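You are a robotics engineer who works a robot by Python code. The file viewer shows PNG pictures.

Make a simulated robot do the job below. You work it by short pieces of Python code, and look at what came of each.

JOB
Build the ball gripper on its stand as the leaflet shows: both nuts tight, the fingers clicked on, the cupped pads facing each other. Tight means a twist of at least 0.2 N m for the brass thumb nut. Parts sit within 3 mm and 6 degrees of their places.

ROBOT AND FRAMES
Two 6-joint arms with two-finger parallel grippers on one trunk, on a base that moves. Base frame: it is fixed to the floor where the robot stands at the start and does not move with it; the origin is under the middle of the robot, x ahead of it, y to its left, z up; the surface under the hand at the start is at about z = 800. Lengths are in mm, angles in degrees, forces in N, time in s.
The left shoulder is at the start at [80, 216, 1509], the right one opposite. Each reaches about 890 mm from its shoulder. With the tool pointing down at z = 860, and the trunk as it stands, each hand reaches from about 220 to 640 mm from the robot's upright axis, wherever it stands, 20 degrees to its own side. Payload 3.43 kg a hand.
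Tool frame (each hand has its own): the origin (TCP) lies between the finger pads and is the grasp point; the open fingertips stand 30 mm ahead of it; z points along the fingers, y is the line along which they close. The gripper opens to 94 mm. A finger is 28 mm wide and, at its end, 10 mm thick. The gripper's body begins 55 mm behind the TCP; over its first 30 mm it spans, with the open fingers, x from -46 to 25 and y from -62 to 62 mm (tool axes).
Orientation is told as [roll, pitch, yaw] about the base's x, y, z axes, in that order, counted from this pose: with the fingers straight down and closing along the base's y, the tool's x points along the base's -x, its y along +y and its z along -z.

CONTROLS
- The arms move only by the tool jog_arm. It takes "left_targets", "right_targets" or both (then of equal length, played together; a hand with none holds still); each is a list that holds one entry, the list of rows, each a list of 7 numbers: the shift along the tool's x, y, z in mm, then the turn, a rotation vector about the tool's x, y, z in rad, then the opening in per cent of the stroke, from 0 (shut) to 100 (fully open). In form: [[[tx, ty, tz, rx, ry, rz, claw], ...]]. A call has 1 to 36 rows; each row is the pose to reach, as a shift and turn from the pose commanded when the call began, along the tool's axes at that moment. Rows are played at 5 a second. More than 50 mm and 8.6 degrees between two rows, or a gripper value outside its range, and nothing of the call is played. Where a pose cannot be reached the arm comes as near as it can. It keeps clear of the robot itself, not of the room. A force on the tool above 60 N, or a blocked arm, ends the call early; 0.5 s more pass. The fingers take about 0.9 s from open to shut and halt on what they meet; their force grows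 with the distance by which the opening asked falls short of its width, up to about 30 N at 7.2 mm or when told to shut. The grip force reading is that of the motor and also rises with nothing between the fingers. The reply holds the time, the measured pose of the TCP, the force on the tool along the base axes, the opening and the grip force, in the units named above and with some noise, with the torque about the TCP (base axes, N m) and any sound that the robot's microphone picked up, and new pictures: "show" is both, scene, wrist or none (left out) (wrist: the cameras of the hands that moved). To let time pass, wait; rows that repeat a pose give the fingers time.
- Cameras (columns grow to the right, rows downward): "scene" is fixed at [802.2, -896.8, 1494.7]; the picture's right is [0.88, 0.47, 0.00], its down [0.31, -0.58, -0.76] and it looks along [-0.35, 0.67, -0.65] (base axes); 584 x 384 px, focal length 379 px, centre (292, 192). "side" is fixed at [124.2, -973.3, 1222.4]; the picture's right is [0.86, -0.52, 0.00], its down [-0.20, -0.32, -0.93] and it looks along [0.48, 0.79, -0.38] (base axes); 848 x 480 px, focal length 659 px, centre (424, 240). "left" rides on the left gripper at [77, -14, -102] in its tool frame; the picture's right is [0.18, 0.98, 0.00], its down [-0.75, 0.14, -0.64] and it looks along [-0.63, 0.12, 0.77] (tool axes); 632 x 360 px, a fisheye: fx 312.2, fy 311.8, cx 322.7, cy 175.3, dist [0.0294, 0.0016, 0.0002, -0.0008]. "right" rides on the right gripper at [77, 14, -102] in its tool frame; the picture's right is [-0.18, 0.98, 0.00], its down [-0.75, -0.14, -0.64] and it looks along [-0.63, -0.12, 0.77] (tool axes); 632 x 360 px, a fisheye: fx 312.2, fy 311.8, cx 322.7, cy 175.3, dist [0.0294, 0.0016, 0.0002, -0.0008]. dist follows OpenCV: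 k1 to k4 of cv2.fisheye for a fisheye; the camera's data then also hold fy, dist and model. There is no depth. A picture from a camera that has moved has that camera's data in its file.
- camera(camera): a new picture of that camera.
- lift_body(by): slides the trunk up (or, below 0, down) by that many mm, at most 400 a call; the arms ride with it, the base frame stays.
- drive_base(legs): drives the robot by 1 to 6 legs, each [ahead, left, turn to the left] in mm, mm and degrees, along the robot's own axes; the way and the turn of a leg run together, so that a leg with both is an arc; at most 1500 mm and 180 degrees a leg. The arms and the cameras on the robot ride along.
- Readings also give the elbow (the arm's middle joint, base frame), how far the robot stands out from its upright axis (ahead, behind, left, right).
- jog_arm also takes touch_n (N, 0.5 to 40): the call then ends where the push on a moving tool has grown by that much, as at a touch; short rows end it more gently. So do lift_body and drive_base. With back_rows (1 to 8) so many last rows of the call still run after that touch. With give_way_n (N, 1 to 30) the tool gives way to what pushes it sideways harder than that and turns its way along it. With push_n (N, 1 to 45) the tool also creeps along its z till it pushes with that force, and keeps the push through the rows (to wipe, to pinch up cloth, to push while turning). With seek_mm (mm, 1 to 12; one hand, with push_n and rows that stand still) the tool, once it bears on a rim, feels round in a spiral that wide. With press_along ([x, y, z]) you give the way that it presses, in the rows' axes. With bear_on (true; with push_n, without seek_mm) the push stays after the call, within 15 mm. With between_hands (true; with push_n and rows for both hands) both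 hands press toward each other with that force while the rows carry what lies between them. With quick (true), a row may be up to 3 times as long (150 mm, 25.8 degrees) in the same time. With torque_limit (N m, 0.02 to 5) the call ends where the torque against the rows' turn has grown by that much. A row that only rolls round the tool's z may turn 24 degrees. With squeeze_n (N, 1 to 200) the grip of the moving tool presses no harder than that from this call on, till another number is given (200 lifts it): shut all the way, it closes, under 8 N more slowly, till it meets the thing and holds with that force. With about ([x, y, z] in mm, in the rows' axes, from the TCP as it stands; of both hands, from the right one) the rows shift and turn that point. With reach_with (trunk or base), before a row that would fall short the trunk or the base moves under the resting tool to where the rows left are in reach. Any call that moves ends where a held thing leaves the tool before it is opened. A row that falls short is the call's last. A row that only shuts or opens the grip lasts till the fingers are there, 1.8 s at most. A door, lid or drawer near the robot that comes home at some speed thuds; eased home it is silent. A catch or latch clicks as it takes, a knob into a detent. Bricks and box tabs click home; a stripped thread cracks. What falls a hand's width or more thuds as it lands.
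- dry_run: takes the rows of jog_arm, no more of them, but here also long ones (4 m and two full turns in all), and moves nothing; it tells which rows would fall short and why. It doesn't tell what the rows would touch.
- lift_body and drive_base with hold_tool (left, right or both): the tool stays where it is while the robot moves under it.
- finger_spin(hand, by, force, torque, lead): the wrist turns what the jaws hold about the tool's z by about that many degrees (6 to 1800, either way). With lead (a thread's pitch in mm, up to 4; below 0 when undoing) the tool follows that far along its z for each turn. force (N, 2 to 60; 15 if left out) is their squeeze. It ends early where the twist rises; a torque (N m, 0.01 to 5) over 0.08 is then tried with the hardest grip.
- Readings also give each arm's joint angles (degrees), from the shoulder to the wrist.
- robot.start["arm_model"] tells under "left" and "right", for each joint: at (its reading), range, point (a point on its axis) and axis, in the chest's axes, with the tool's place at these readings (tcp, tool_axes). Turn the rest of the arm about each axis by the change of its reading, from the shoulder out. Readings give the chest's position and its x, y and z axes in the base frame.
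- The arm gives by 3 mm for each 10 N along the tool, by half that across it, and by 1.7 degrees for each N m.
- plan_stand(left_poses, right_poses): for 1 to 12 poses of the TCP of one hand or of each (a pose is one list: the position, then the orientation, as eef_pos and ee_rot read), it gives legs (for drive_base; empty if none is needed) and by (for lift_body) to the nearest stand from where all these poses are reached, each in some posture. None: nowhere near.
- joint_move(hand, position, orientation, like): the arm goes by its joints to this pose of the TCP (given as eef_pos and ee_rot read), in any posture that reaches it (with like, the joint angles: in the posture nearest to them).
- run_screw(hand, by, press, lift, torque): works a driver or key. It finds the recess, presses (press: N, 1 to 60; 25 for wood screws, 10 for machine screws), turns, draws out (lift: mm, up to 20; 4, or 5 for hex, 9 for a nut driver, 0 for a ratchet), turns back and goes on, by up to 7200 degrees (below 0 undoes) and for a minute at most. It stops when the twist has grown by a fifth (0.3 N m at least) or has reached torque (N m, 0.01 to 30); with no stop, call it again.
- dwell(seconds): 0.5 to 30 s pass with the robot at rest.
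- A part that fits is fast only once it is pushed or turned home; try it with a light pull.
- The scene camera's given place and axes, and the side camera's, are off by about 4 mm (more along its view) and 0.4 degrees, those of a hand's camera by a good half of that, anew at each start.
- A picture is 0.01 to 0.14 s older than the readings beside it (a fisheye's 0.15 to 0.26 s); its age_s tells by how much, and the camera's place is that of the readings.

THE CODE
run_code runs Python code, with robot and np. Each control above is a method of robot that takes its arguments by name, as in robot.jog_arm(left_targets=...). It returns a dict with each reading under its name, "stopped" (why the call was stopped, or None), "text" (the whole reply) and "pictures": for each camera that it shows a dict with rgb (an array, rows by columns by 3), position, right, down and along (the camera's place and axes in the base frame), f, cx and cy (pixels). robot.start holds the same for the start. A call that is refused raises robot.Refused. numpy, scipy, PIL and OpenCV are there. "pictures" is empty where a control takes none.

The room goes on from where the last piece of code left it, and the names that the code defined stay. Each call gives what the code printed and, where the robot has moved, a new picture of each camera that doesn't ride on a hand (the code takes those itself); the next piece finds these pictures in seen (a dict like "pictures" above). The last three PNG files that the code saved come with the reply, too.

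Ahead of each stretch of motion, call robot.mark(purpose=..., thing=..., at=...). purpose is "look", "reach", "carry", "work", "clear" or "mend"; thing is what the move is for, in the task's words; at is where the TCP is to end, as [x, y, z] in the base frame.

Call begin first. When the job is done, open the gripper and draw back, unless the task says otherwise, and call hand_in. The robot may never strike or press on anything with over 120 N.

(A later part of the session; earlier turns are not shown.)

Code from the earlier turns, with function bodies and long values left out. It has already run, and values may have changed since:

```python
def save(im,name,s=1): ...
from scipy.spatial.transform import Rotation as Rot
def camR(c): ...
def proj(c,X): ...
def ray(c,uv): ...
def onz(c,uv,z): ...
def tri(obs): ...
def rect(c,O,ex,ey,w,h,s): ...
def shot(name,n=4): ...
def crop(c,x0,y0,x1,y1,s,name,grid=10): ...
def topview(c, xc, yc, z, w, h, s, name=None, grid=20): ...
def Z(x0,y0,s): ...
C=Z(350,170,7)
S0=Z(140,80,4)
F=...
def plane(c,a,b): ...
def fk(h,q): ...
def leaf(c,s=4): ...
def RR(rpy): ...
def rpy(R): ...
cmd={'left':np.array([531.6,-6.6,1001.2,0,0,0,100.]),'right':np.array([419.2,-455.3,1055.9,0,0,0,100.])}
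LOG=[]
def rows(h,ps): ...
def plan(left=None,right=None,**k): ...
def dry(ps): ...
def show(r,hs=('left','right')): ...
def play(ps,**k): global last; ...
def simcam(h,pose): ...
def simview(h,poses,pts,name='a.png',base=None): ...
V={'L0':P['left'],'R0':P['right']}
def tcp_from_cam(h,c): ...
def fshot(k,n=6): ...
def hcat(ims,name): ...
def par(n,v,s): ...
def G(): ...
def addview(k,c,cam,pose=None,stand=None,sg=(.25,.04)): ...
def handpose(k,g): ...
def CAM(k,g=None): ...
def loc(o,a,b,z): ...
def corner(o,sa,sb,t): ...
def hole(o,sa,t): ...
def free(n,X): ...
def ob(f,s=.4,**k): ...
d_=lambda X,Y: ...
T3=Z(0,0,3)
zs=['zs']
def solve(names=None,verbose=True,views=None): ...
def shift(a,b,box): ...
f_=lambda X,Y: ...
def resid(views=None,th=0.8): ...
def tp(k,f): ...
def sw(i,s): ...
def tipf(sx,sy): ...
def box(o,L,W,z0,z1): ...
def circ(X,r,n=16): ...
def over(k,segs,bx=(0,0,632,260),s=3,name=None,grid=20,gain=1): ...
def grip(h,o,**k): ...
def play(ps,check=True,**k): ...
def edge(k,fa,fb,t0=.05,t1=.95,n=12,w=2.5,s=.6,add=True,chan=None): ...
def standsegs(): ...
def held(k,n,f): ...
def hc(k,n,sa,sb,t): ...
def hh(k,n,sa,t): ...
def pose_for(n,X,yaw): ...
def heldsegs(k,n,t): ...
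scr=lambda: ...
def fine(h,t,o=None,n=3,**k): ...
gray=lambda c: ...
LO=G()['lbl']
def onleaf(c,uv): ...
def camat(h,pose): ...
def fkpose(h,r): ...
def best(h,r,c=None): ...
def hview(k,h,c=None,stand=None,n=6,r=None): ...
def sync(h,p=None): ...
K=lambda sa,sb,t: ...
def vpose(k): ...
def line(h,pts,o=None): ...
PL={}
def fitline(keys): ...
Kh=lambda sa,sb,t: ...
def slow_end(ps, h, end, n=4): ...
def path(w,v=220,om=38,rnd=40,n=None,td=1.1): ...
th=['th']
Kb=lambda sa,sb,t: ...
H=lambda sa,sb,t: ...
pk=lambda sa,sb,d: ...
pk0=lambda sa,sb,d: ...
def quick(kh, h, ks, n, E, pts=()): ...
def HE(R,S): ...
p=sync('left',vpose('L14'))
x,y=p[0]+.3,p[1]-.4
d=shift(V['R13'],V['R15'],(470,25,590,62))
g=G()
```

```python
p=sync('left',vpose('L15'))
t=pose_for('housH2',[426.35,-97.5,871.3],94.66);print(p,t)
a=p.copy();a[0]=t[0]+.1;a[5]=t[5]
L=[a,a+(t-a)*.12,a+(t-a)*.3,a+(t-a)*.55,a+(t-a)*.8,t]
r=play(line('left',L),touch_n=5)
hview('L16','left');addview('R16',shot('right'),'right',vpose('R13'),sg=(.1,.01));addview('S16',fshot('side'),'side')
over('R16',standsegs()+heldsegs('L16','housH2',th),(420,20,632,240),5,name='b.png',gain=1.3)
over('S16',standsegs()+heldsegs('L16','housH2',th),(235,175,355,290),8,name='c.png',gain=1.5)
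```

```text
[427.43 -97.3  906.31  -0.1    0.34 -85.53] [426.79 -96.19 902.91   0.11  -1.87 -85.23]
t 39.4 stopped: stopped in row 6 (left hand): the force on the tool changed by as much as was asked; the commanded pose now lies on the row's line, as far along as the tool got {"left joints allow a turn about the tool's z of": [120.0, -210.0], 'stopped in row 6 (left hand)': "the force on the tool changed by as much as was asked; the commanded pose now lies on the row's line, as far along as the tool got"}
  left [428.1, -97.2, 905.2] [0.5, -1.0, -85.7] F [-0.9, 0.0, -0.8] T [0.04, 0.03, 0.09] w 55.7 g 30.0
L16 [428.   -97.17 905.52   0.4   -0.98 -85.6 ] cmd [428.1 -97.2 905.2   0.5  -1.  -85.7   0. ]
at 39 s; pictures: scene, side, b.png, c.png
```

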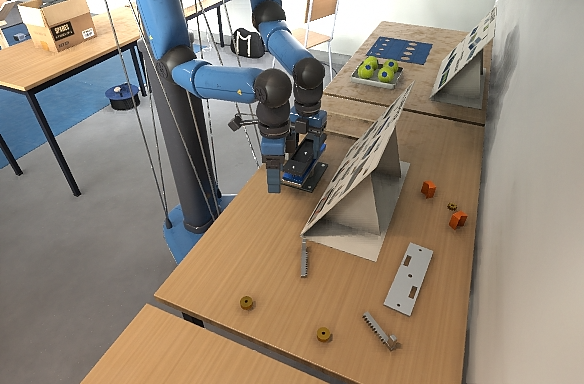

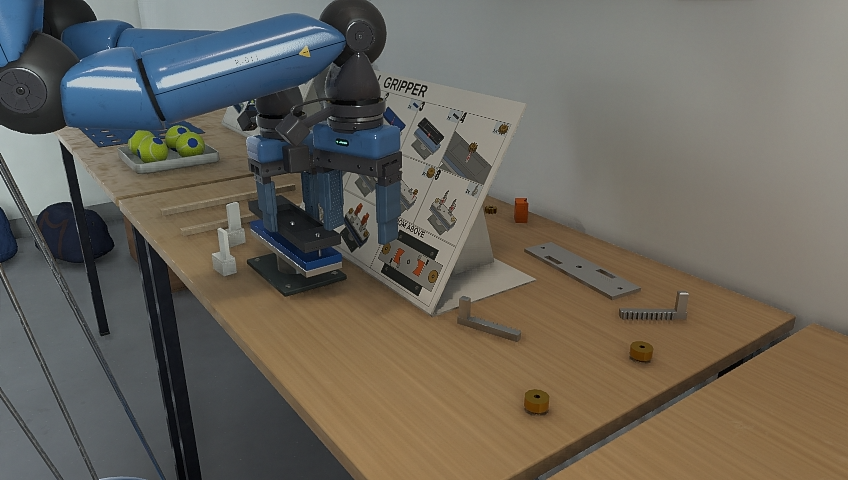

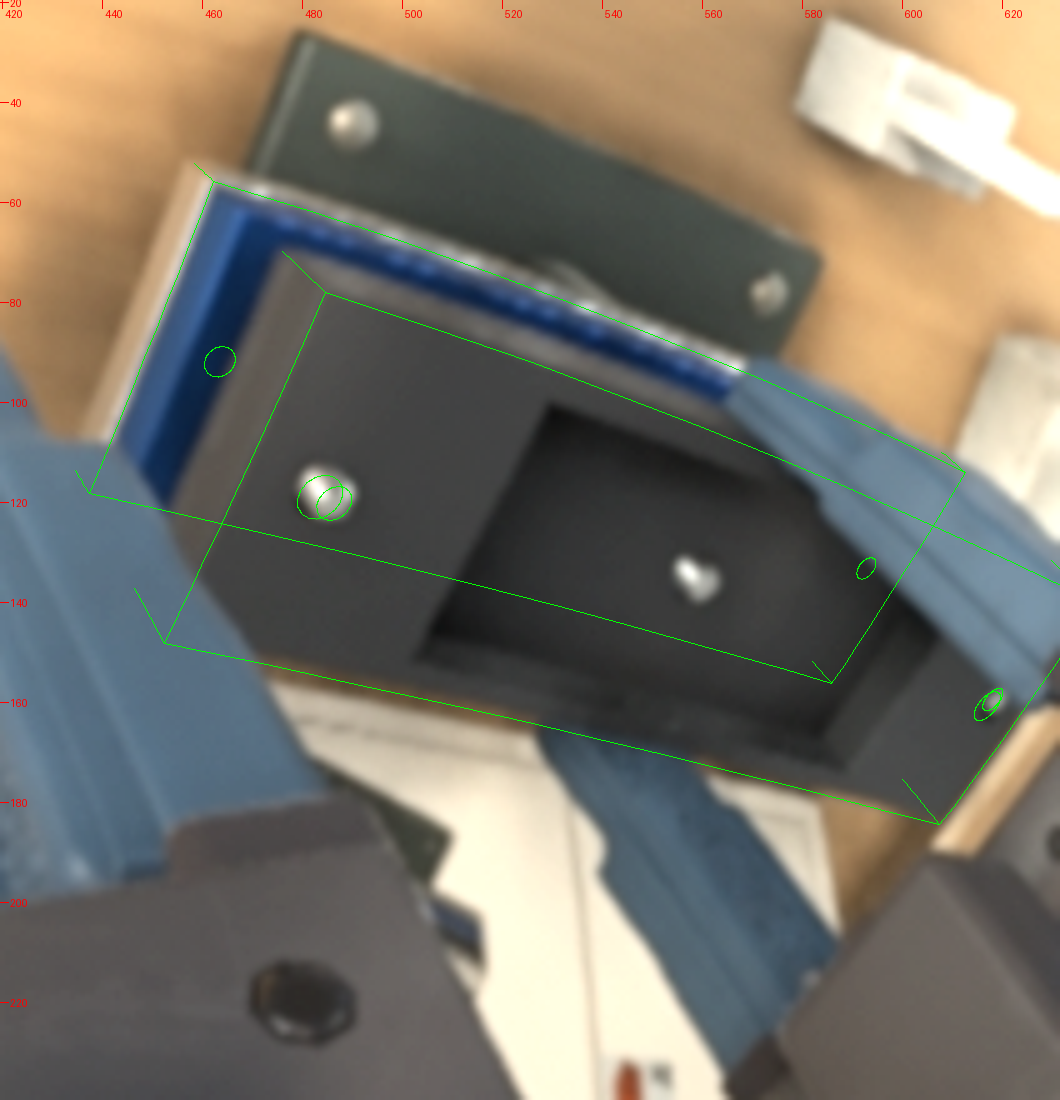

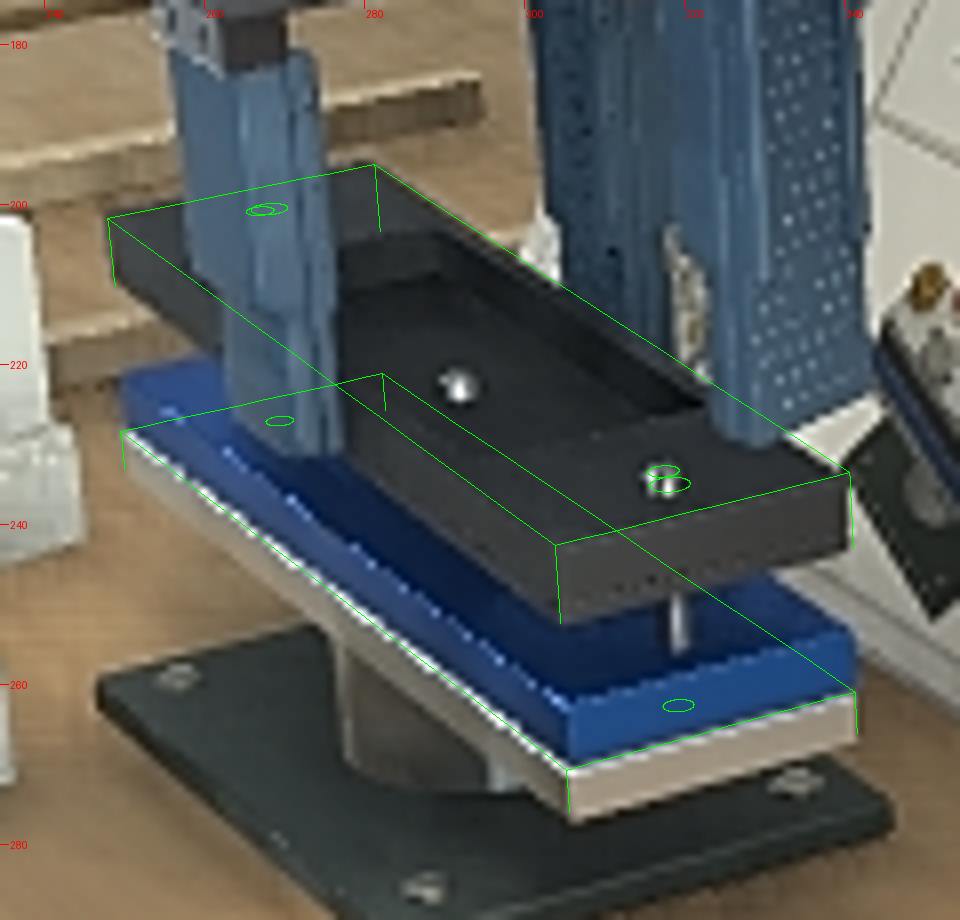

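```python
def pinview(k,ref='R13'):
    d=shift(V[ref],V[k],(470,25,590,62))
    ob(lambda g:g['scr2'],.1,**{k:proj(CAM(ref),G()['scr2'])+d});ob(lambda g:g['scr1'],.1,**{k:proj(CAM(ref),G()['scr1'])+d})
    par('v'+k,np.zeros(6),[.3]*3+[.02]*3);return d
print(pinview('R16'))
par('housH3',G()['housH2']+[0,0,0,0,-.5,0],[.4,.2,.7,.2,1.5,.15])
E=[e for e in HE('R16','S16') if e[3]!=.1]
quick('L16','left',None,'housH3',E+[('S16',(-1,1,[]),(-1,-1,[]),.05,.95,8),('S16',(1,1,th),(1,-1,th),.05,.25,4),('S16',(-1,-1,th),(-1,-1,[]),.3,.7,3),('L16',(-1,-1,th),(1,-1,th),.28,.42,5),('L16',(-1,-1,th),(1,-1,th),.62,.82,5)])
solve(['vL16','vR16','housH3'],verbose=['vL16','vR16','housH3'],views=['L16','R16','S16'])
g=G();print([hh('L16','housH3',s,[])(g)-hole('stand',s,zs+['hstud'])(g) for s in (-1,1)])
hcat([over(k,[],(600,145,632,180),14,gain=1.6) for k in ('R12','R15','R16')],'b.png')
hcat([over(k,[],(300,105,345,145),12,gain=1.6) for k in ('L13','L15','L16')],'a.png')
hcat([over(k,[],(470,105,500,135),14,gain=1.6) for k in ('R12','R15','R16')],'c.png')
for c_m,r_ in LOG[-4:]: print(r_['left_joint angles'],fkpose('left',r_))
```

```text
[0.07 0.09]
R16 edge [-1.1 -1.1 -1.1 -1.1 -1.1 -1.3 -1.1 -1.3 -1.2 -1.3] 10
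R16 edge [ 0.2  0.2 -0.   0.2  0.1 -0.1  0.1  0.1] 8
R16 edge [ 1.5  1.3  1.7 -1.3 -1.2 -1.2] 4
R16 edge [0.3 0.2 0.2 0.2 0.3] 5
S16 edge [-0.1 -0.4 -0.3 -0.2 -0.4 -0.3 -0.3 -0.3] 8
S16 edge [0.5 0.4 0.2] 3
S16 edge [-0.2 -0.2 -0.2 -0.2 -0.2 -0.6 -0.1 -0.3] 8
S16 edge [-0.4 -0.2 -0.2 -0.2] 4
S16 edge [0.6 0.5 0.5] 3
L16 edge [-0.  -0.   0.1 -0.   0.1] 5
L16 edge [ 0.1  0.1 -0.1 -0.1 -0.1] 5
vL16 [-0.7  -0.2  -0.01  0.    0.   -0.01] +- [0.16 0.29 0.28 0.04 0.04 0.04]
vR16 [-0.01 -0.   -0.1  -0.    0.    0.  ] +- [0.1  0.17 0.21 0.02 0.02 0.02]
housH3 [  0.42  -0.75 -31.27   0.09  -2.35 179.86] +- [0.3  0.12 0.31 0.19 0.11 0.08]
{'L16': 0.1, 'R16': 0.48, 'S16': 0.14}
[array([ -0.14,  -1.1 , -16.82]), array([  0.85,  -1.07, -12.76])]
[-42.2, 17.6, 0.0, 75.7, 0.0, -93.1, -43.2] [424.07 -97.75 926.23   0.13  -0.14 -85.4 ]
[-42.0, 18.1, 0.0, 72.7, 0.0, -90.7, -43.4] [426.32 -97.47 913.61   0.06  -0.07 -85.4 ]
[-42.0, 18.7, 0.0, 70.6, -0.2, -89.6, -43.6] [428.18 -97.39 905.96  -0.05   0.37 -85.6 ]
[-41.8, 17.9, 0.0, 71.7, 0.4, -88.6, -43.8] [428.   -97.59 905.61   0.41  -1.   -85.6 ]
at 39 s; pictures: b.png, a.png, c.png
```

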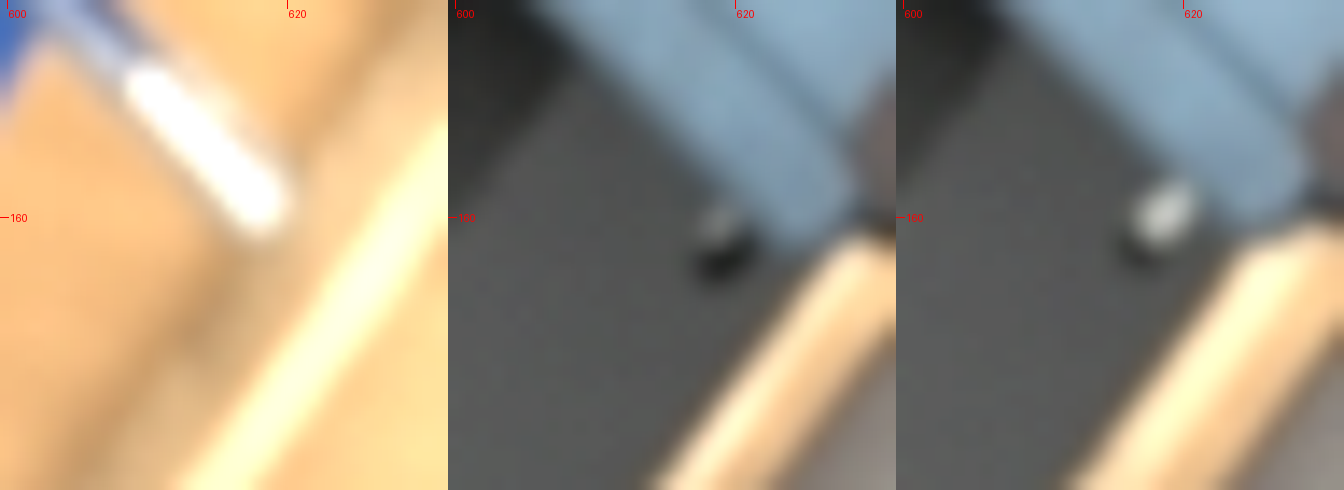

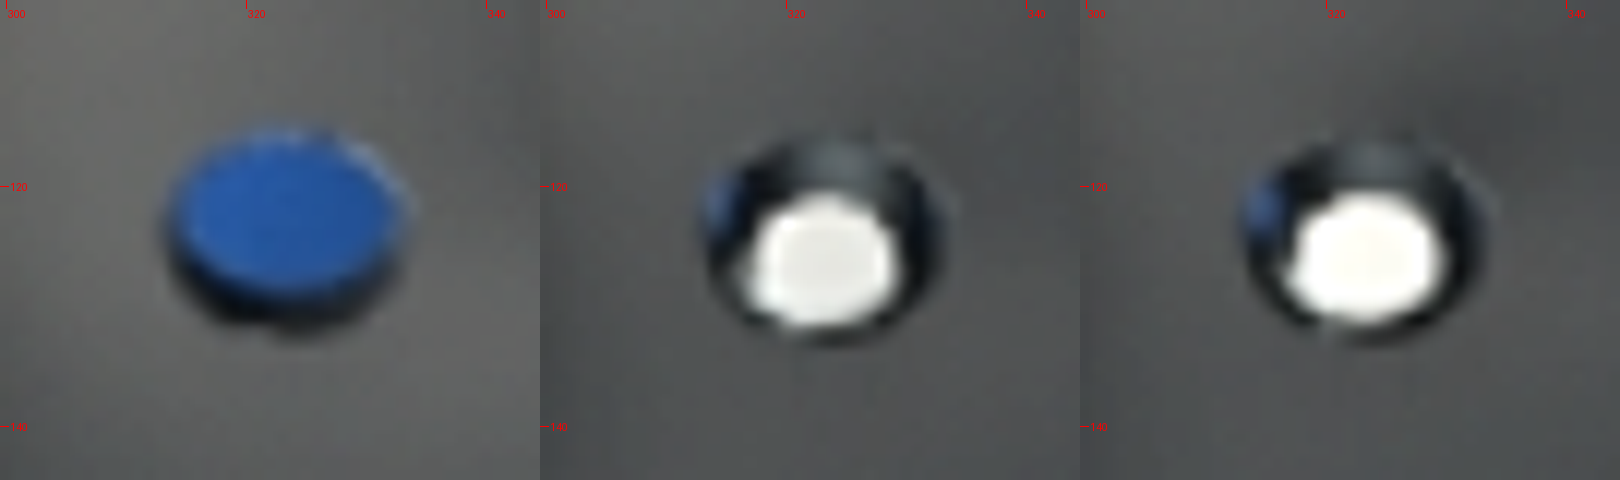

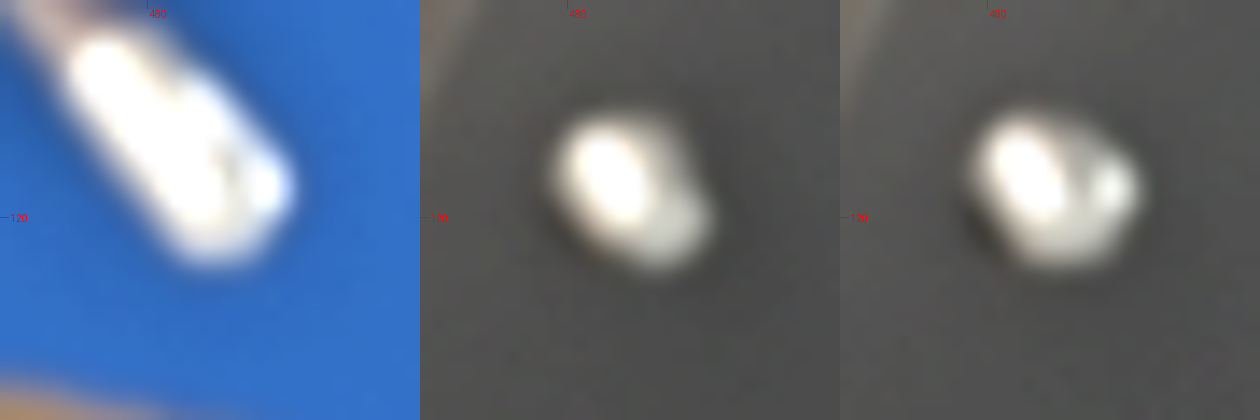

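```python
p=sync('left',vpose('L16'))
a=p+[-1.1,1.0,.3,-.2,0,.45];b=a+[0,.25,-1.5,0,-.5,0];c=b+[0,.25,-1.2,0,-.5,0]
r=play(line('left',[p+(a-p)*.6,a,b,c]))
hview('L17','left');addview('R17',shot('right'),'right',vpose('R13'),sg=(.1,.01));addview('S17',fshot('side'),'side')
hcat([over('R17',standsegs()+heldsegs('L17','housH3',th),(420,20,632,240),5,gain=1.3),over('R17',[],(600,145,632,180),14,gain=1.6)],'b.png')
over('S17',standsegs()+heldsegs('L17','housH3',th),(235,175,355,290),8,name='c.png',gain=1.5)
```

```text
t 40.7 stopped: None {"left joints allow a turn about the tool's z of": [120.0, -210.0]}
  left [426.8, -94.8, 904.2] [0.2, -2.6, -85.2] F [2.8, -0.5, -2.1] T [0.04, -0.08, -0.29] w 55.7 g 30.1
L17 [427.04 -94.77 905.16   0.33  -2.64 -85.18] cmd [426.21 -95.87 903.12   0.19  -1.98 -85.16   0.  ]
at 41 s; pictures: scene, side, b.png, c.png
```

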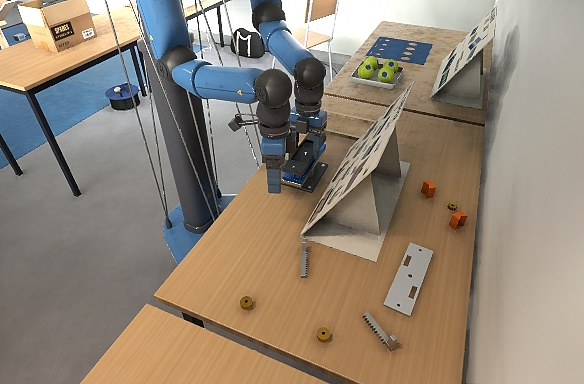

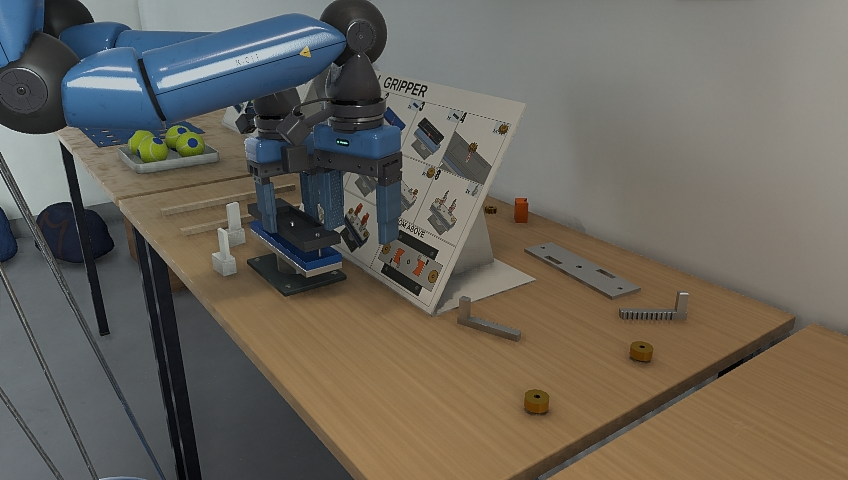

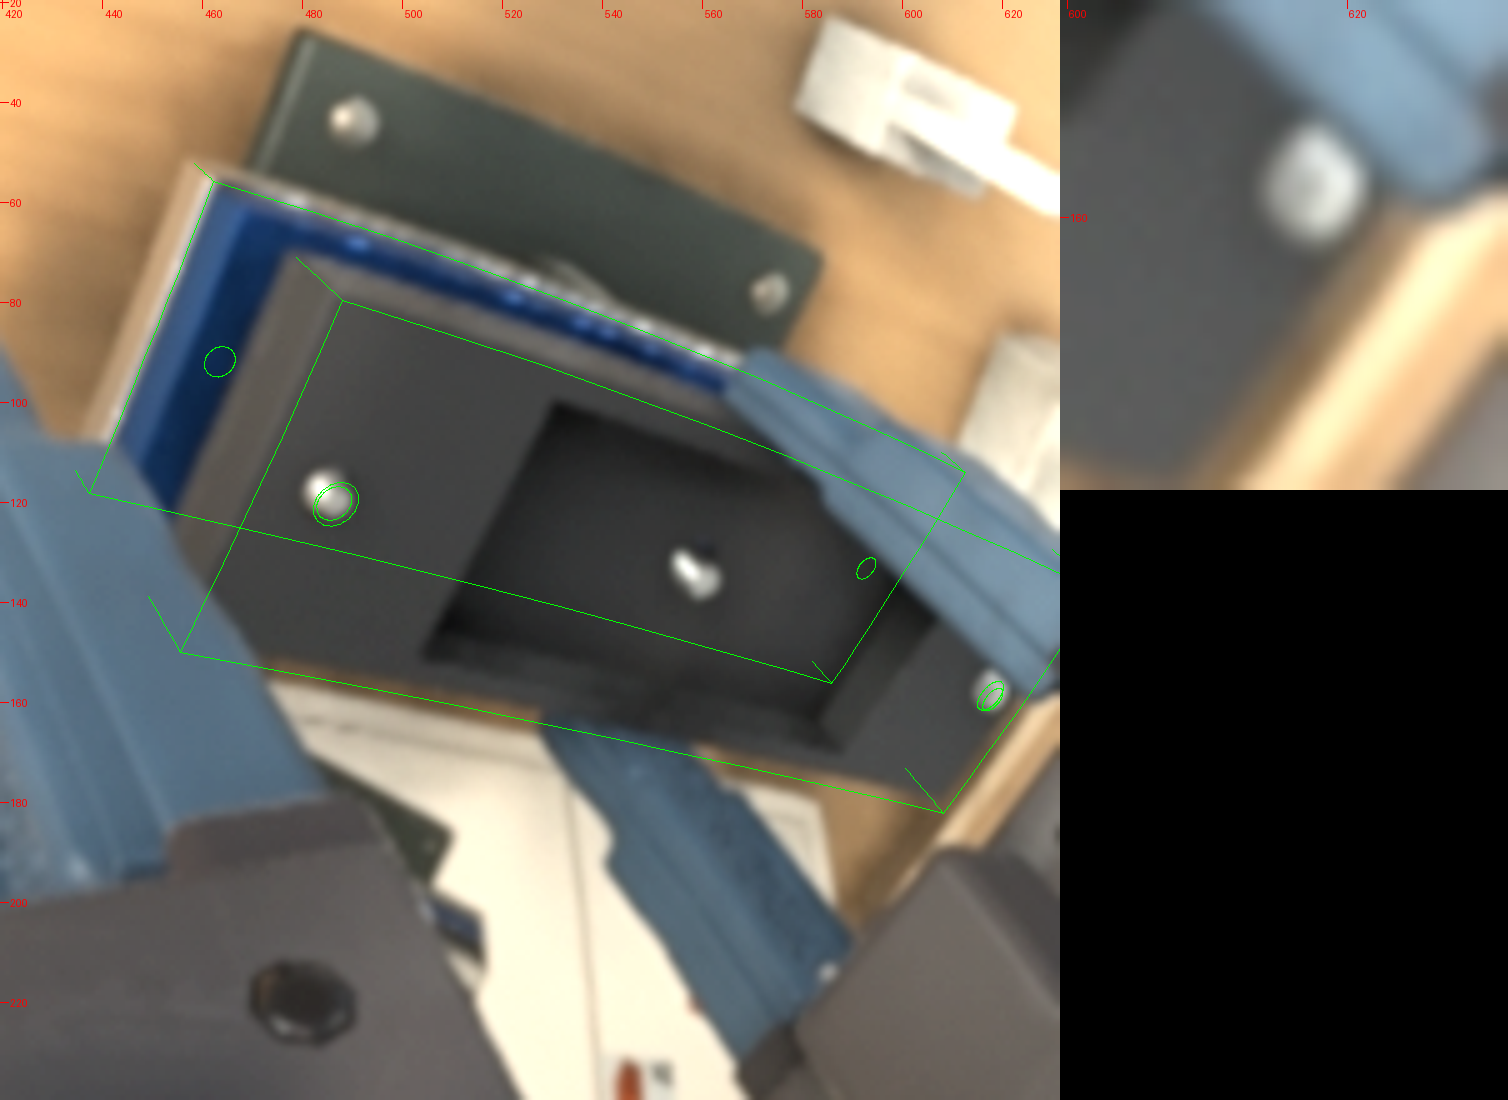

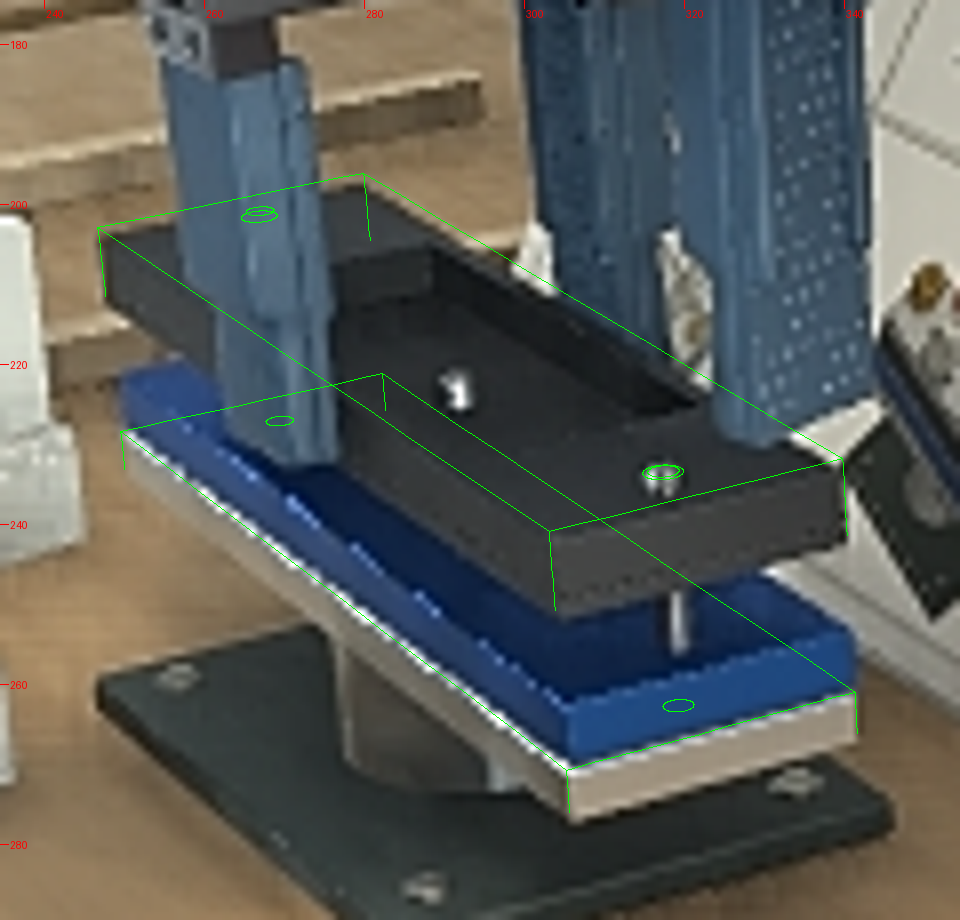

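```python
p=cmd['left'][:6].copy();p[0]+=.45;p[5]-=.22;p[4]-=.15
L=[np.r_[p[:2],z,p[3:]] for z in (902,900,897.5,895,892.5,890.5,889,887.8,886.8,885.8,885)]
r=play(line('left',L),touch_n=9)
hview('L18','left');addview('R18',shot('right'),'right',vpose('R13'),sg=(.1,.01));addview('S18',fshot('side'),'side')
over('R18',standsegs()+heldsegs('L18','housH3',th),(420,20,632,240),5,name='b.png',gain=1.3)
over('S18',[],(235,175,355,290),8,name='c.png',gain=1.5)
```

```text
t 43.2 stopped: None {"left joints allow a turn about the tool's z of": [120.0, -210.0]}
  left [425.9, -97.5, 890.1] [0.2, -2.4, -85.5] F [2.4, 0.4, 5.6] T [0.29, 0.1, -0.17] w 55.7 g 29.7
L18 [426.48 -96.16 889.16   0.18  -2.35 -85.38] cmd [426.66 -95.87 885.     0.19  -2.13 -85.38   0.  ]
at 43 s; pictures: scene, side, b.png, c.png
```

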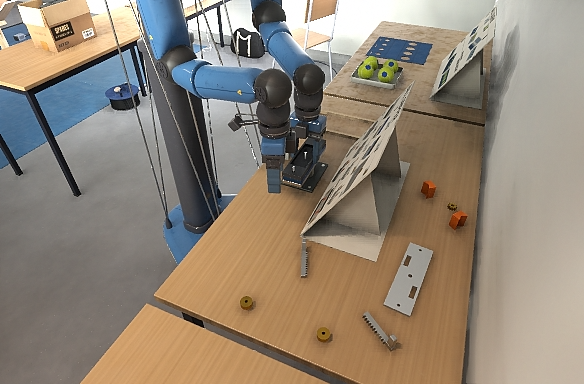

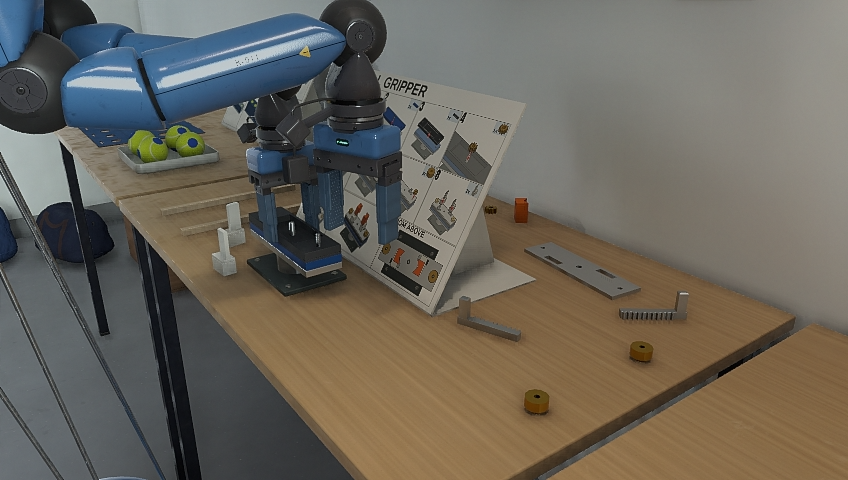

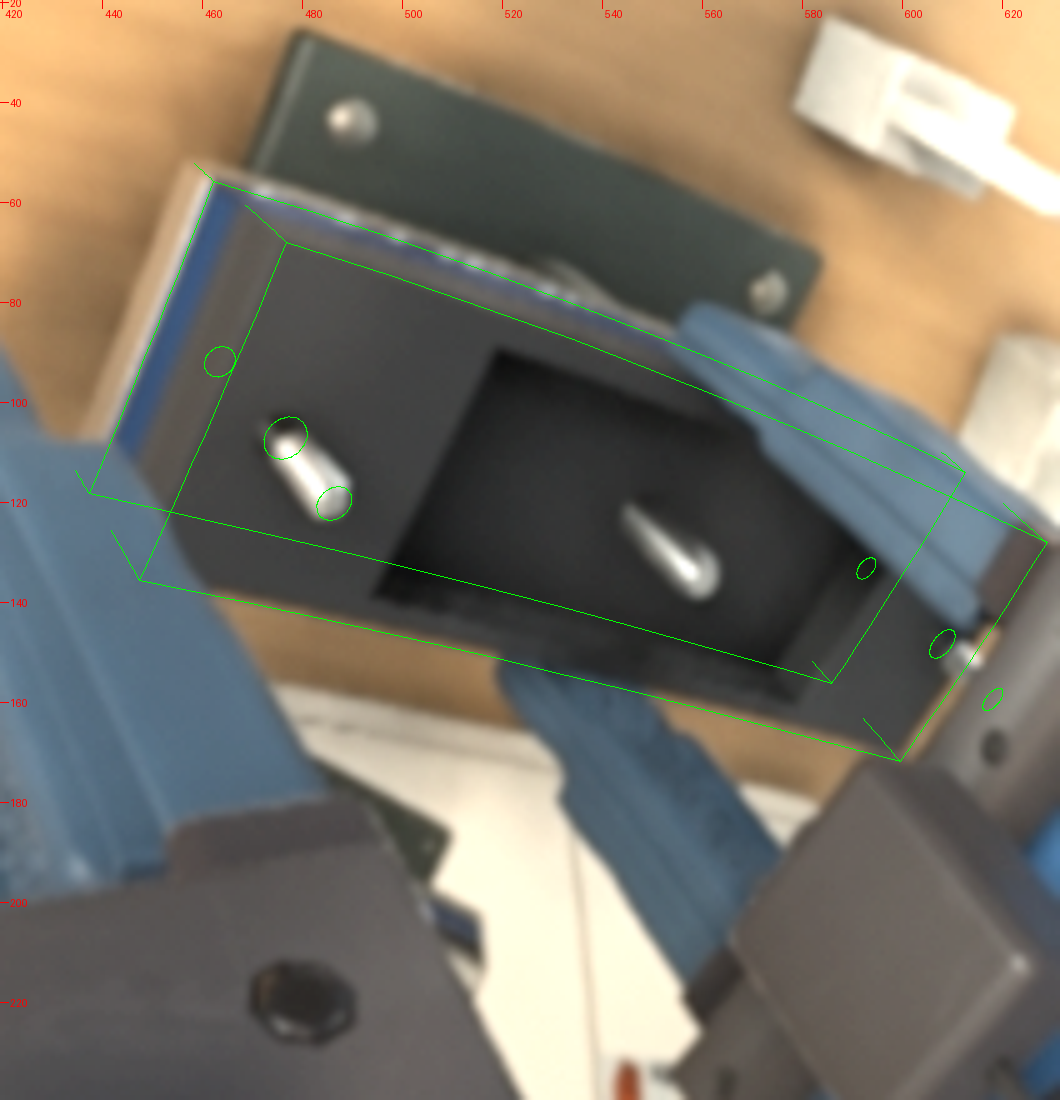

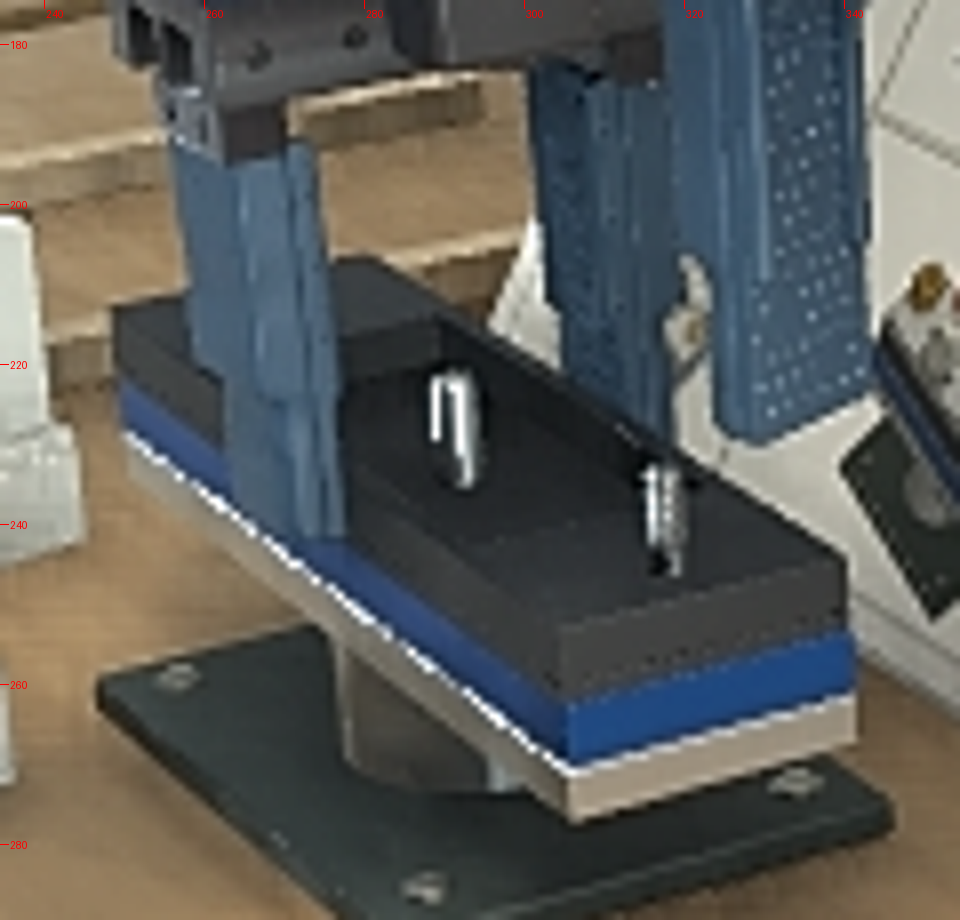

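```python
def rodline(keys):
    N=np.array([PL[k][0] for k in keys]);d=np.array([PL[k][1] for k in keys])
    return np.array([np.r_[np.linalg.lstsq(N[:,:2],d-N[:,2]*z,rcond=None)[0],z] for z in (280,1400)])
rods=[rodline(('CL1','R_4','L_1','Sb')),rodline(('CL2','R_3','L_2'))];print(rods)
for ks in (('CR1','Sc'),('CR1','Sd'),('CR2','Sc'),('CR2','Sd')):
    for extra in ('L_3','L_4'): print(ks,extra,fitline(ks+(extra,)))
for ks in (('R_1','L_5'),('R_2','L_5')): print(ks,fitline(ks))
S=[]
for k in range(4):
    Rz=Rot.from_euler('z',90*k,degrees=True)
    S+=[tuple(Rz.apply(r_)) for r_ in rods]
hcat([over('C0',S,(100,0,300,290),3),over('S0',S,(0,100,260,480),2)],'a.png')
```

```text
[array([[ 222.72,  107.56,  280.  ],
       [ -13.88,  118.58, 1400.  ]]), array([[ 214.47,  113.89,  280.  ],
       [  24.28,  -47.35, 1400.  ]])]
('CR1', 'Sc') L_3 (np.float64(49.83462757774359), [array([ 136., -158.]), array([  51., -139.]), array([ -12., -124.])])
('CR1', 'Sc') L_4 (np.float64(24.80790549829453), [array([ 139., -164.]), array([  71., -172.]), array([  19., -177.])])
('CR1', 'Sd') L_3 (np.float64(6.5481449805346585), [array([ 132., -158.]), array([  22., -141.]), array([ -59., -128.])])
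('CR1', 'Sd') L_4 (np.float64(17.951896057629085), [array([ 136., -165.]), array([  47., -176.]), array([ -20., -184.])])
('CR2', 'Sc') L_3 (np.float64(17.224996335209966), [array([ 138., -153.]), array([ 66., -99.]), array([ 13., -58.])])
('CR2', 'Sc') L_4 (np.float64(4.544328536690614), [array([ 141., -159.]), array([  84., -131.]), array([  41., -109.])])
('CR2', 'Sd') L_3 (np.float64(32.25706887240497), [array([ 134., -153.]), array([  38., -104.]), array([-33., -67.])])
('CR2', 'Sd') L_4 (np.float64(53.154737655186494), [array([ 138., -160.]), array([  60., -138.]), array([   2., -122.])])
('R_1', 'L_5') (np.float64(2.842170943040401e-14), [array([-156.,  156.]), array([-221.,  120.]), array([-269.,   92.])])
('R_2', 'L_5') (np.float64(5.684341886080802e-14), [array([-147.,  159.]), array([-126.,  149.]), array([-110.,  141.])])
at 43 s; pictures: a.png
```

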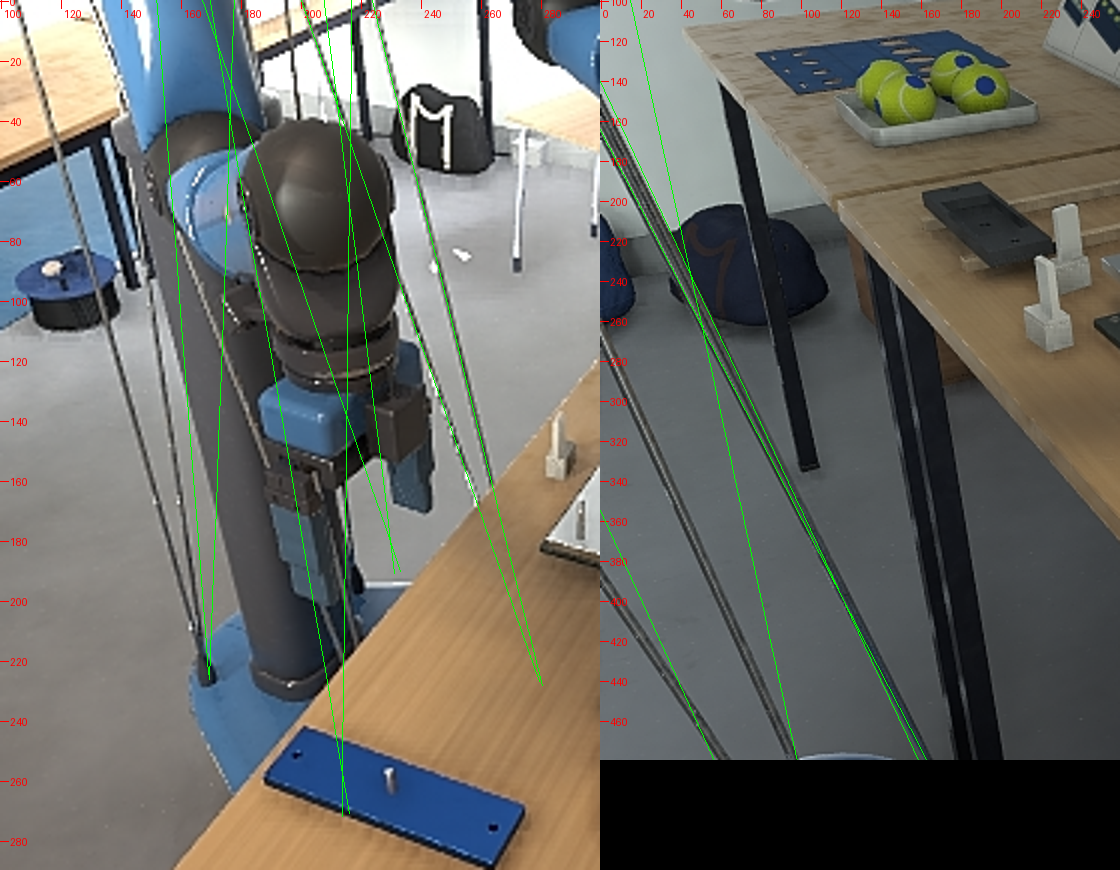

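```python
cC=CAM('C0');cS=CAM('S0');a=np.radians(4.6);TU=np.array([np.cos(a),np.sin(a),0]);TV=np.array([-np.sin(a),np.cos(a),0])
for k,uv in (('L3',T3(629,100)),('L11',T3(520,250)),('L13',T3(480,400)),('R7',T3(1465,200))): X=onz(CAM(k),uv,801);print('edge',X,X@TU)
for uv in [(478,180),(470,290),(463,380)]: print('back',onz(cC,uv,801)@TU)
LTR=tri([(cC,(376.8,166.3)),(cS,S0(1546,95))])[0];LTL=onz(cC,(414.2,80.3),LTR[2]);print(LTR,LTL,LTR@TU,LTL@TU,LTR@TV,LTL@TV,LO@TU,LO@TV)
for k in ('gear','pad2','rack1post','rack1end','rack2post','rack2end'): print(k,tri([({'scene':cC,'side':cS}[c],uv) for c,uv in F[k].items()]))
print('gear',onz(cC,C(716,248),811),'pad1',onz(cC,C(560,98),838),'pad2',onz(cC,C(770,311),838))
RODS=np.array([[118,112],[130,42],[22,-141],[84,-131.]])
def ik(h,pose,base,zc):
    # base=(x,y,heading); returns joint angles and shoulder, elbow, wrist, forearm axis in the base frame
    Rb=Rot.from_euler('z',base[2],degrees=True).as_matrix();o=np.array([base[0],base[1],zc]);sg=1 if h=='left' else -1
    R=Rb.T@RR(pose[3:6]);p=Rb.T@(np.array(pose[:3])-o);W=p-205*R[:,2];S=np.array([79.7,215.7*sg,.2]);d=W-S;D=np.linalg.norm(d)
    if D>682.5 or D<250: return None
    yaw=np.arctan2(d[1],d[0]);hz=np.hypot(d[0],d[1]);line_=np.arctan2(hz,-d[2])
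    a1=np.arccos((364.3**2+D*D-319.7**2)/(2*364.3*D));a2=np.arccos((319.7**2+D*D-364.3**2)/(2*319.7*D))
    e=np.array([np.cos(yaw),np.sin(yaw),0]);dv=lambda t:e*np.sin(t)+np.array([0,0,-np.cos(t)])
    E=S+364.3*dv(line_-a1);ft=line_+a2+np.radians(6.65);fa=dv(ft)
    j2=np.degrees(line_-a1)-5.83;j4=np.degrees(ft)-j2;j6=-np.degrees(np.arccos(np.clip(fa@R[:,2],-1,1)))
    j7=sg*((pose[5]-base[2]-np.degrees(yaw)+180)%360-180)
    return np.array([sg*np.degrees(yaw),j2,j4,j6,j7]),[Rb@x+o for x in (S,E,W)],Rb@fa
UT,ZT_=float(LTR@TU),float(LTR[2]);UB=float(LO@TU);V0,V1=float(LTR@TV)-3,float(LO@TV)+3
def dleaf(X):
    X=np.atleast_2d(X);u,v,z=X@TU,X@TV,X[:,2];a_=np.array([UB,801.]);b_=np.array([UT,ZT_]);q=np.c_[u,z]
    t=np.clip((q-a_)@(b_-a_)/((b_-a_)@(b_-a_)),0,1);d2=np.linalg.norm(q-a_-t[:,None]*(b_-a_),axis=1)
    return np.hypot(d2,np.maximum(0,np.maximum(V0-v,v-V1)))-2
def clear(h,pose,base,zc):
    s=ik(h,pose,base,zc)
    if s is None: return None
    q,(S,E,W),fa=s;R=RR(pose[3:6]);p=np.array(pose[:3])
    sp=[(W-fa*t,40) for t in range(30,300,10)]+[(W,45),(E,55)]+[(W+R[:,2]*t,37) for t in (40,70,90)]
    sp+=[(p+R@np.array(x),r_) for x,r_ in [((x,y,z),12) for x in (-36,15) for y in (-52,0,52) for z in (-65,-95)]+[((88,14*(1 if h=='right' else -1),-112),25)]+[((0,y,z),16) for y in (-30,30) for z in (-30,16)]]]
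    return float((dleaf(np.array([x for x,_ in sp]))-np.array([r_ for _,r_ in sp])).min()),q
T={'gear':[835,-42,833,0,0,20],'pad1':[767,-15,846,0,0,20],'pad2':[857,-102,846,0,0,20],'cover':[797,-317,831,0,0,-90],'rack2':[805,-497,846,0,0,-35]}
UE=276.
for hd in (30,40,50,60,70):
  ext=(Rot.from_euler('z',hd,degrees=True).apply(np.c_[RODS,np.zeros(4)])@TU).max()
  for v in (-250,-200,-150):
    b=TU*(UE-ext-16)+TV*v;base=(b[0],b[1],hd);out=[]
    for k,p in T.items():
        c=[(clear('right',p,base,zc),zc) for zc in range(1300,1510,5)];c=[(x[0][0],x[1]) for x in c if x[0]]
        out.append((k,)+tuple(int(x) for x in max(c)) if c else None)
    print(np.round(base),out)
```

```text
Traceback (most recent call last):
  File "code46", line 31
    sp+=[(p+R@np.array(x),r_) for x,r_ in [((x,y,z),12) for x in (-36,15) for y in (-52,0,52) for z in (-65,-95)]+[((88,14*(1 if h=='right' else -1),-112),25)]+[((0,y,z),16) for y in (-30,30) for z in (-30,16)]]]
                                                                                                                                                                                                                   ^
SyntaxError: unmatched ']'
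at 43 s; pictures: none, as the robot has not moved
```

```python
cC=CAM('C0');cS=CAM('S0');a=np.radians(4.6);TU=np.array([np.cos(a),np.sin(a),0]);TV=np.array([-np.sin(a),np.cos(a),0])
for k,uv in (('L3',T3(629,100)),('L11',T3(520,250)),('L13',T3(480,400)),('R7',T3(1465,200))): X=onz(CAM(k),uv,801);print('edge',X,X@TU)
for uv in [(478,180),(470,290),(463,380)]: print('back',onz(cC,uv,801)@TU)
LTR=tri([(cC,(376.8,166.3)),(cS,S0(1546,95))])[0];LTL=onz(cC,(414.2,80.3),LTR[2]);print(LTR,LTL,LTR@TU,LTL@TU,LTR@TV,LTL@TV,LO@TU,LO@TV)
for k in ('gear','pad2','rack1post','rack1end','rack2post','rack2end'): print(k,tri([({'scene':cC,'side':cS}[c],uv) for c,uv in F[k].items()]))
print('gear',onz(cC,C(716,248),811),'pad1',onz(cC,C(560,98),838),'pad2',onz(cC,C(770,311),838))
RODS=np.array([[118,112],[130,42],[22,-141],[84,-131.]])
def ik(h,pose,base,zc):
    Rb=Rot.from_euler('z',base[2],degrees=True).as_matrix();o=np.array([base[0],base[1],zc]);sg=1 if h=='left' else -1
    R=Rb.T@RR(pose[3:6]);p=Rb.T@(np.array(pose[:3])-o);W=p-205*R[:,2];S=np.array([79.7,215.7*sg,.2]);d=W-S;D=np.linalg.norm(d)
    if D>682.5 or D<250: return None
    yaw=np.arctan2(d[1],d[0]);hz=np.hypot(d[0],d[1]);line_=np.arctan2(hz,-d[2])
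    a1=np.arccos((364.3**2+D*D-319.7**2)/(2*364.3*D));a2=np.arccos((319.7**2+D*D-364.3**2)/(2*319.7*D))
    e=np.array([np.cos(yaw),np.sin(yaw),0]);dv=lambda t:e*np.sin(t)+np.array([0,0,-np.cos(t)])
    E=S+364.3*dv(line_-a1);ft=line_+a2+np.radians(6.65);fa=dv(ft)
    j2=np.degrees(line_-a1)-5.83;j4=np.degrees(ft)-j2;j6=-np.degrees(np.arccos(np.clip(fa@R[:,2],-1,1)))
    j7=sg*((pose[5]-base[2]-np.degrees(yaw)+180)%360-180)
    return np.array([sg*np.degrees(yaw),j2,j4,j6,j7]),[Rb@x+o for x in (S,E,W)],Rb@fa
UT,ZT_=float(LTR@TU),float(LTR[2]);UB=float(LO@TU);V0,V1=float(LTR@TV)-3,float(LO@TV)+3
def dleaf(X):
    X=np.atleast_2d(X);u,v,z=X@TU,X@TV,X[:,2];a_=np.array([UB,801.]);b_=np.array([UT,ZT_]);q=np.c_[u,z]
    t=np.clip((q-a_)@(b_-a_)/((b_-a_)@(b_-a_)),0,1);d2=np.linalg.norm(q-a_-t[:,None]*(b_-a_),axis=1)
    return np.hypot(d2,np.maximum(0,np.maximum(V0-v,v-V1)))-2
def spheres(h,pose,base,zc):
    s=ik(h,pose,base,zc)
    if s is None: return None
    q,(S,E,W),fa=s;R=RR(pose[3:6]);p=np.array(pose[:3]);op=(pose[6]*.47 if len(pose)>6 else 25)+5
    sp=[(W-fa*t,40) for t in range(30,300,10)]+[(W,45),(E,55)]+[(W+R[:,2]*t,37) for t in (40,70,90)]
    loc_=[((x,y,z),12) for x in (-36,15) for y in (-52,0,52) for z in (-65,-95)]+[((88,14*(1 if h=='right' else -1),-112),25)]+[((0,y,z),16) for y in (-op,op) for z in (-30,16)]
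    sp+=[(p+R@np.array(x),r_) for x,r_ in loc_]
    return np.array([x for x,_ in sp]),np.array([r_ for _,r_ in sp]),q
def clear(h,pose,base,zc):
    s=spheres(h,pose,base,zc)
    return None if s is None else (float((dleaf(s[0])-s[1]).min()),s[2])
print(ik('right',cmd['right'],(0,0,0),1483)[0],last['right_joint angles'],ik('right',[521.5,-487.1,858.2,0,0,5.7],(0.4,0,0),1509.0))
T={'gear':[835,-42,833,0,0,20],'pad1':[767,-15,846,0,0,20],'pad2':[857,-102,846,0,0,20],'cover':[797,-317,831,0,0,-90],'rack2':[805,-497,846,0,0,-35]}
UE=276.
for hd in (30,40,50,60,70):
  ext=(Rot.from_euler('z',hd,degrees=True).apply(np.c_[RODS,np.zeros(4)])@TU).max()
  for v in (-250,-200,-150):
    b=TU*(UE-ext-16)+TV*v;base=(b[0],b[1],hd);out=[]
    for k,p in T.items():
        c=[(clear('right',p,base,zc),zc) for zc in range(1300,1510,5)];c=[(x[0][0],x[1]) for x in c if x[0]]
        out.append((k,)+tuple(int(x) for x in max(c)) if c else None)
    print(np.round(base),out)
```

```text
edge [263.42 209.77 801.  ] 279.3952437664475
edge [264.7  204.13 801.  ] 280.21511524476284
edge [ 293.48 -197.97  801.  ] 276.65914318575
edge [288.33 -86.58 801.  ] 280.45867431990274
back 891.8295509211124
back 896.6191801073312
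back 898.267120666353
[ 678.73 -312.55 1063.85] [ 645.5    99.37 1063.85] 651.4758475026 651.3913547162283 -365.9797057948032 47.28290959122027 503.95273673347253 53.016005731579995
gear (array([836.51, -39.9 , 812.29]), [0.8719096040911203, 0.8719096040910097])
pad2 (array([ 858.29, -100.49,  840.54]), [0.6765362301264501, 0.6765362301264518])
rack1post (array([ 555.12, -361.53,  837.98]), [0.24463451795967228, 0.24463451795954191])
rack1end (array([ 584.88, -433.34,  810.16]), [0.3725432831158244, 0.3725432831156707])
rack2post (array([ 806.33, -494.89,  836.7 ]), [0.45818353960994845, 0.458183539610073])
rack2end (array([ 743.19, -448.81,  810.1 ]), [0.09168867033939747, 0.0916886703393633])
gear [836.86 -39.6  811.  ] pad1 [765.67 -13.44 838.  ] pad2 [858.7 -98.4 838. ]
[  12.25    3.05  100.2  -103.25  -37.25] [12.3, 2.7, 0.0, 100.5, 0.1, -103.0, -37.4] None
[ 148. -239.   30.] [('gear', -19, 1330), ('pad1', -11, 1410), ('pad2', -1, 1365), ('cover', -11, 1505), ('rack2', 116, 1505)]
[ 144. -189.   30.] [('gear', -5, 1375), ('pad1', -5, 1450), ('pad2', 12, 1400), ('cover', -16, 1505), ('rack2', 108, 1500)]
[ 140. -139.   30.] [('gear', -1, 1405), ('pad1', 4, 1485), ('pad2', 13, 1420), ('cover', -14, 1505), ('rack2', 94, 1475)]
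[ 135. -240.   40.] [('gear', -4, 1380), ('pad1', 0, 1455), ('pad2', 17, 1410), ('cover', -20, 1505), ('rack2', 106, 1505)]
[ 131. -190.   40.] [('gear', 6, 1415), ('pad1', 2, 1485), ('pad2', 24, 1435), ('cover', -21, 1505), ('rack2', 101, 1500)]
[ 127. -140.   40.] [('gear', 11, 1440), ('pad1', 0, 1505), ('pad2', 24, 1450), ('cover', -17, 1505), ('rack2', 84, 1470)]
[ 127. -241.   50.] [('gear', 5, 1420), ('pad1', 5, 1490), ('pad2', 29, 1445), ('cover', -26, 1505), ('rack2', 96, 1505)]
[ 123. -191.   50.] [('gear', 8, 1445), ('pad1', -2, 1505), ('pad2', 26, 1460), ('cover', -23, 1505), ('rack2', 88, 1490)]
[ 119. -141.   50.] [('gear', 14, 1465), ('pad1', -12, 1505), ('pad2', 35, 1475), ('cover', -17, 1505), ('rack2', 76, 1460)]
[ 124. -241.   60.] [('gear', 18, 1455), ('pad1', -3, 1505), ('pad2', 32, 1470), ('cover', -27, 1505), ('rack2', 91, 1505)]
[ 120. -191.   60.] [('gear', 22, 1475), ('pad1', -14, 1505), ('pad2', 39, 1485), ('cover', -23, 1505), ('rack2', 82, 1480)]
[ 116. -141.   60.] [('gear', 27, 1490), ('pad1', -19, 1505), ('pad2', 36, 1490), ('cover', -15, 1505), ('rack2', 64, 1440)]
[ 126. -241.   70.] [('gear', 23, 1480), ('pad1', -14, 1505), ('pad2', 37, 1490), ('cover', -26, 1505), ('rack2', 87, 1495)]
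[ 122. -191.   70.] [('gear', 27, 1495), ('pad1', -20, 1505), ('pad2', 43, 1500), ('cover', -20, 1505), ('rack2', 64, 1455)]
[ 118. -141.   70.] [('gear', 31, 1505), ('pad1', -24, 1505), ('pad2', 38, 1500), ('cover', -8, 1505), ('rack2', 49, 1410)]
at 43 s; pictures: none, as the robot has not moved
```

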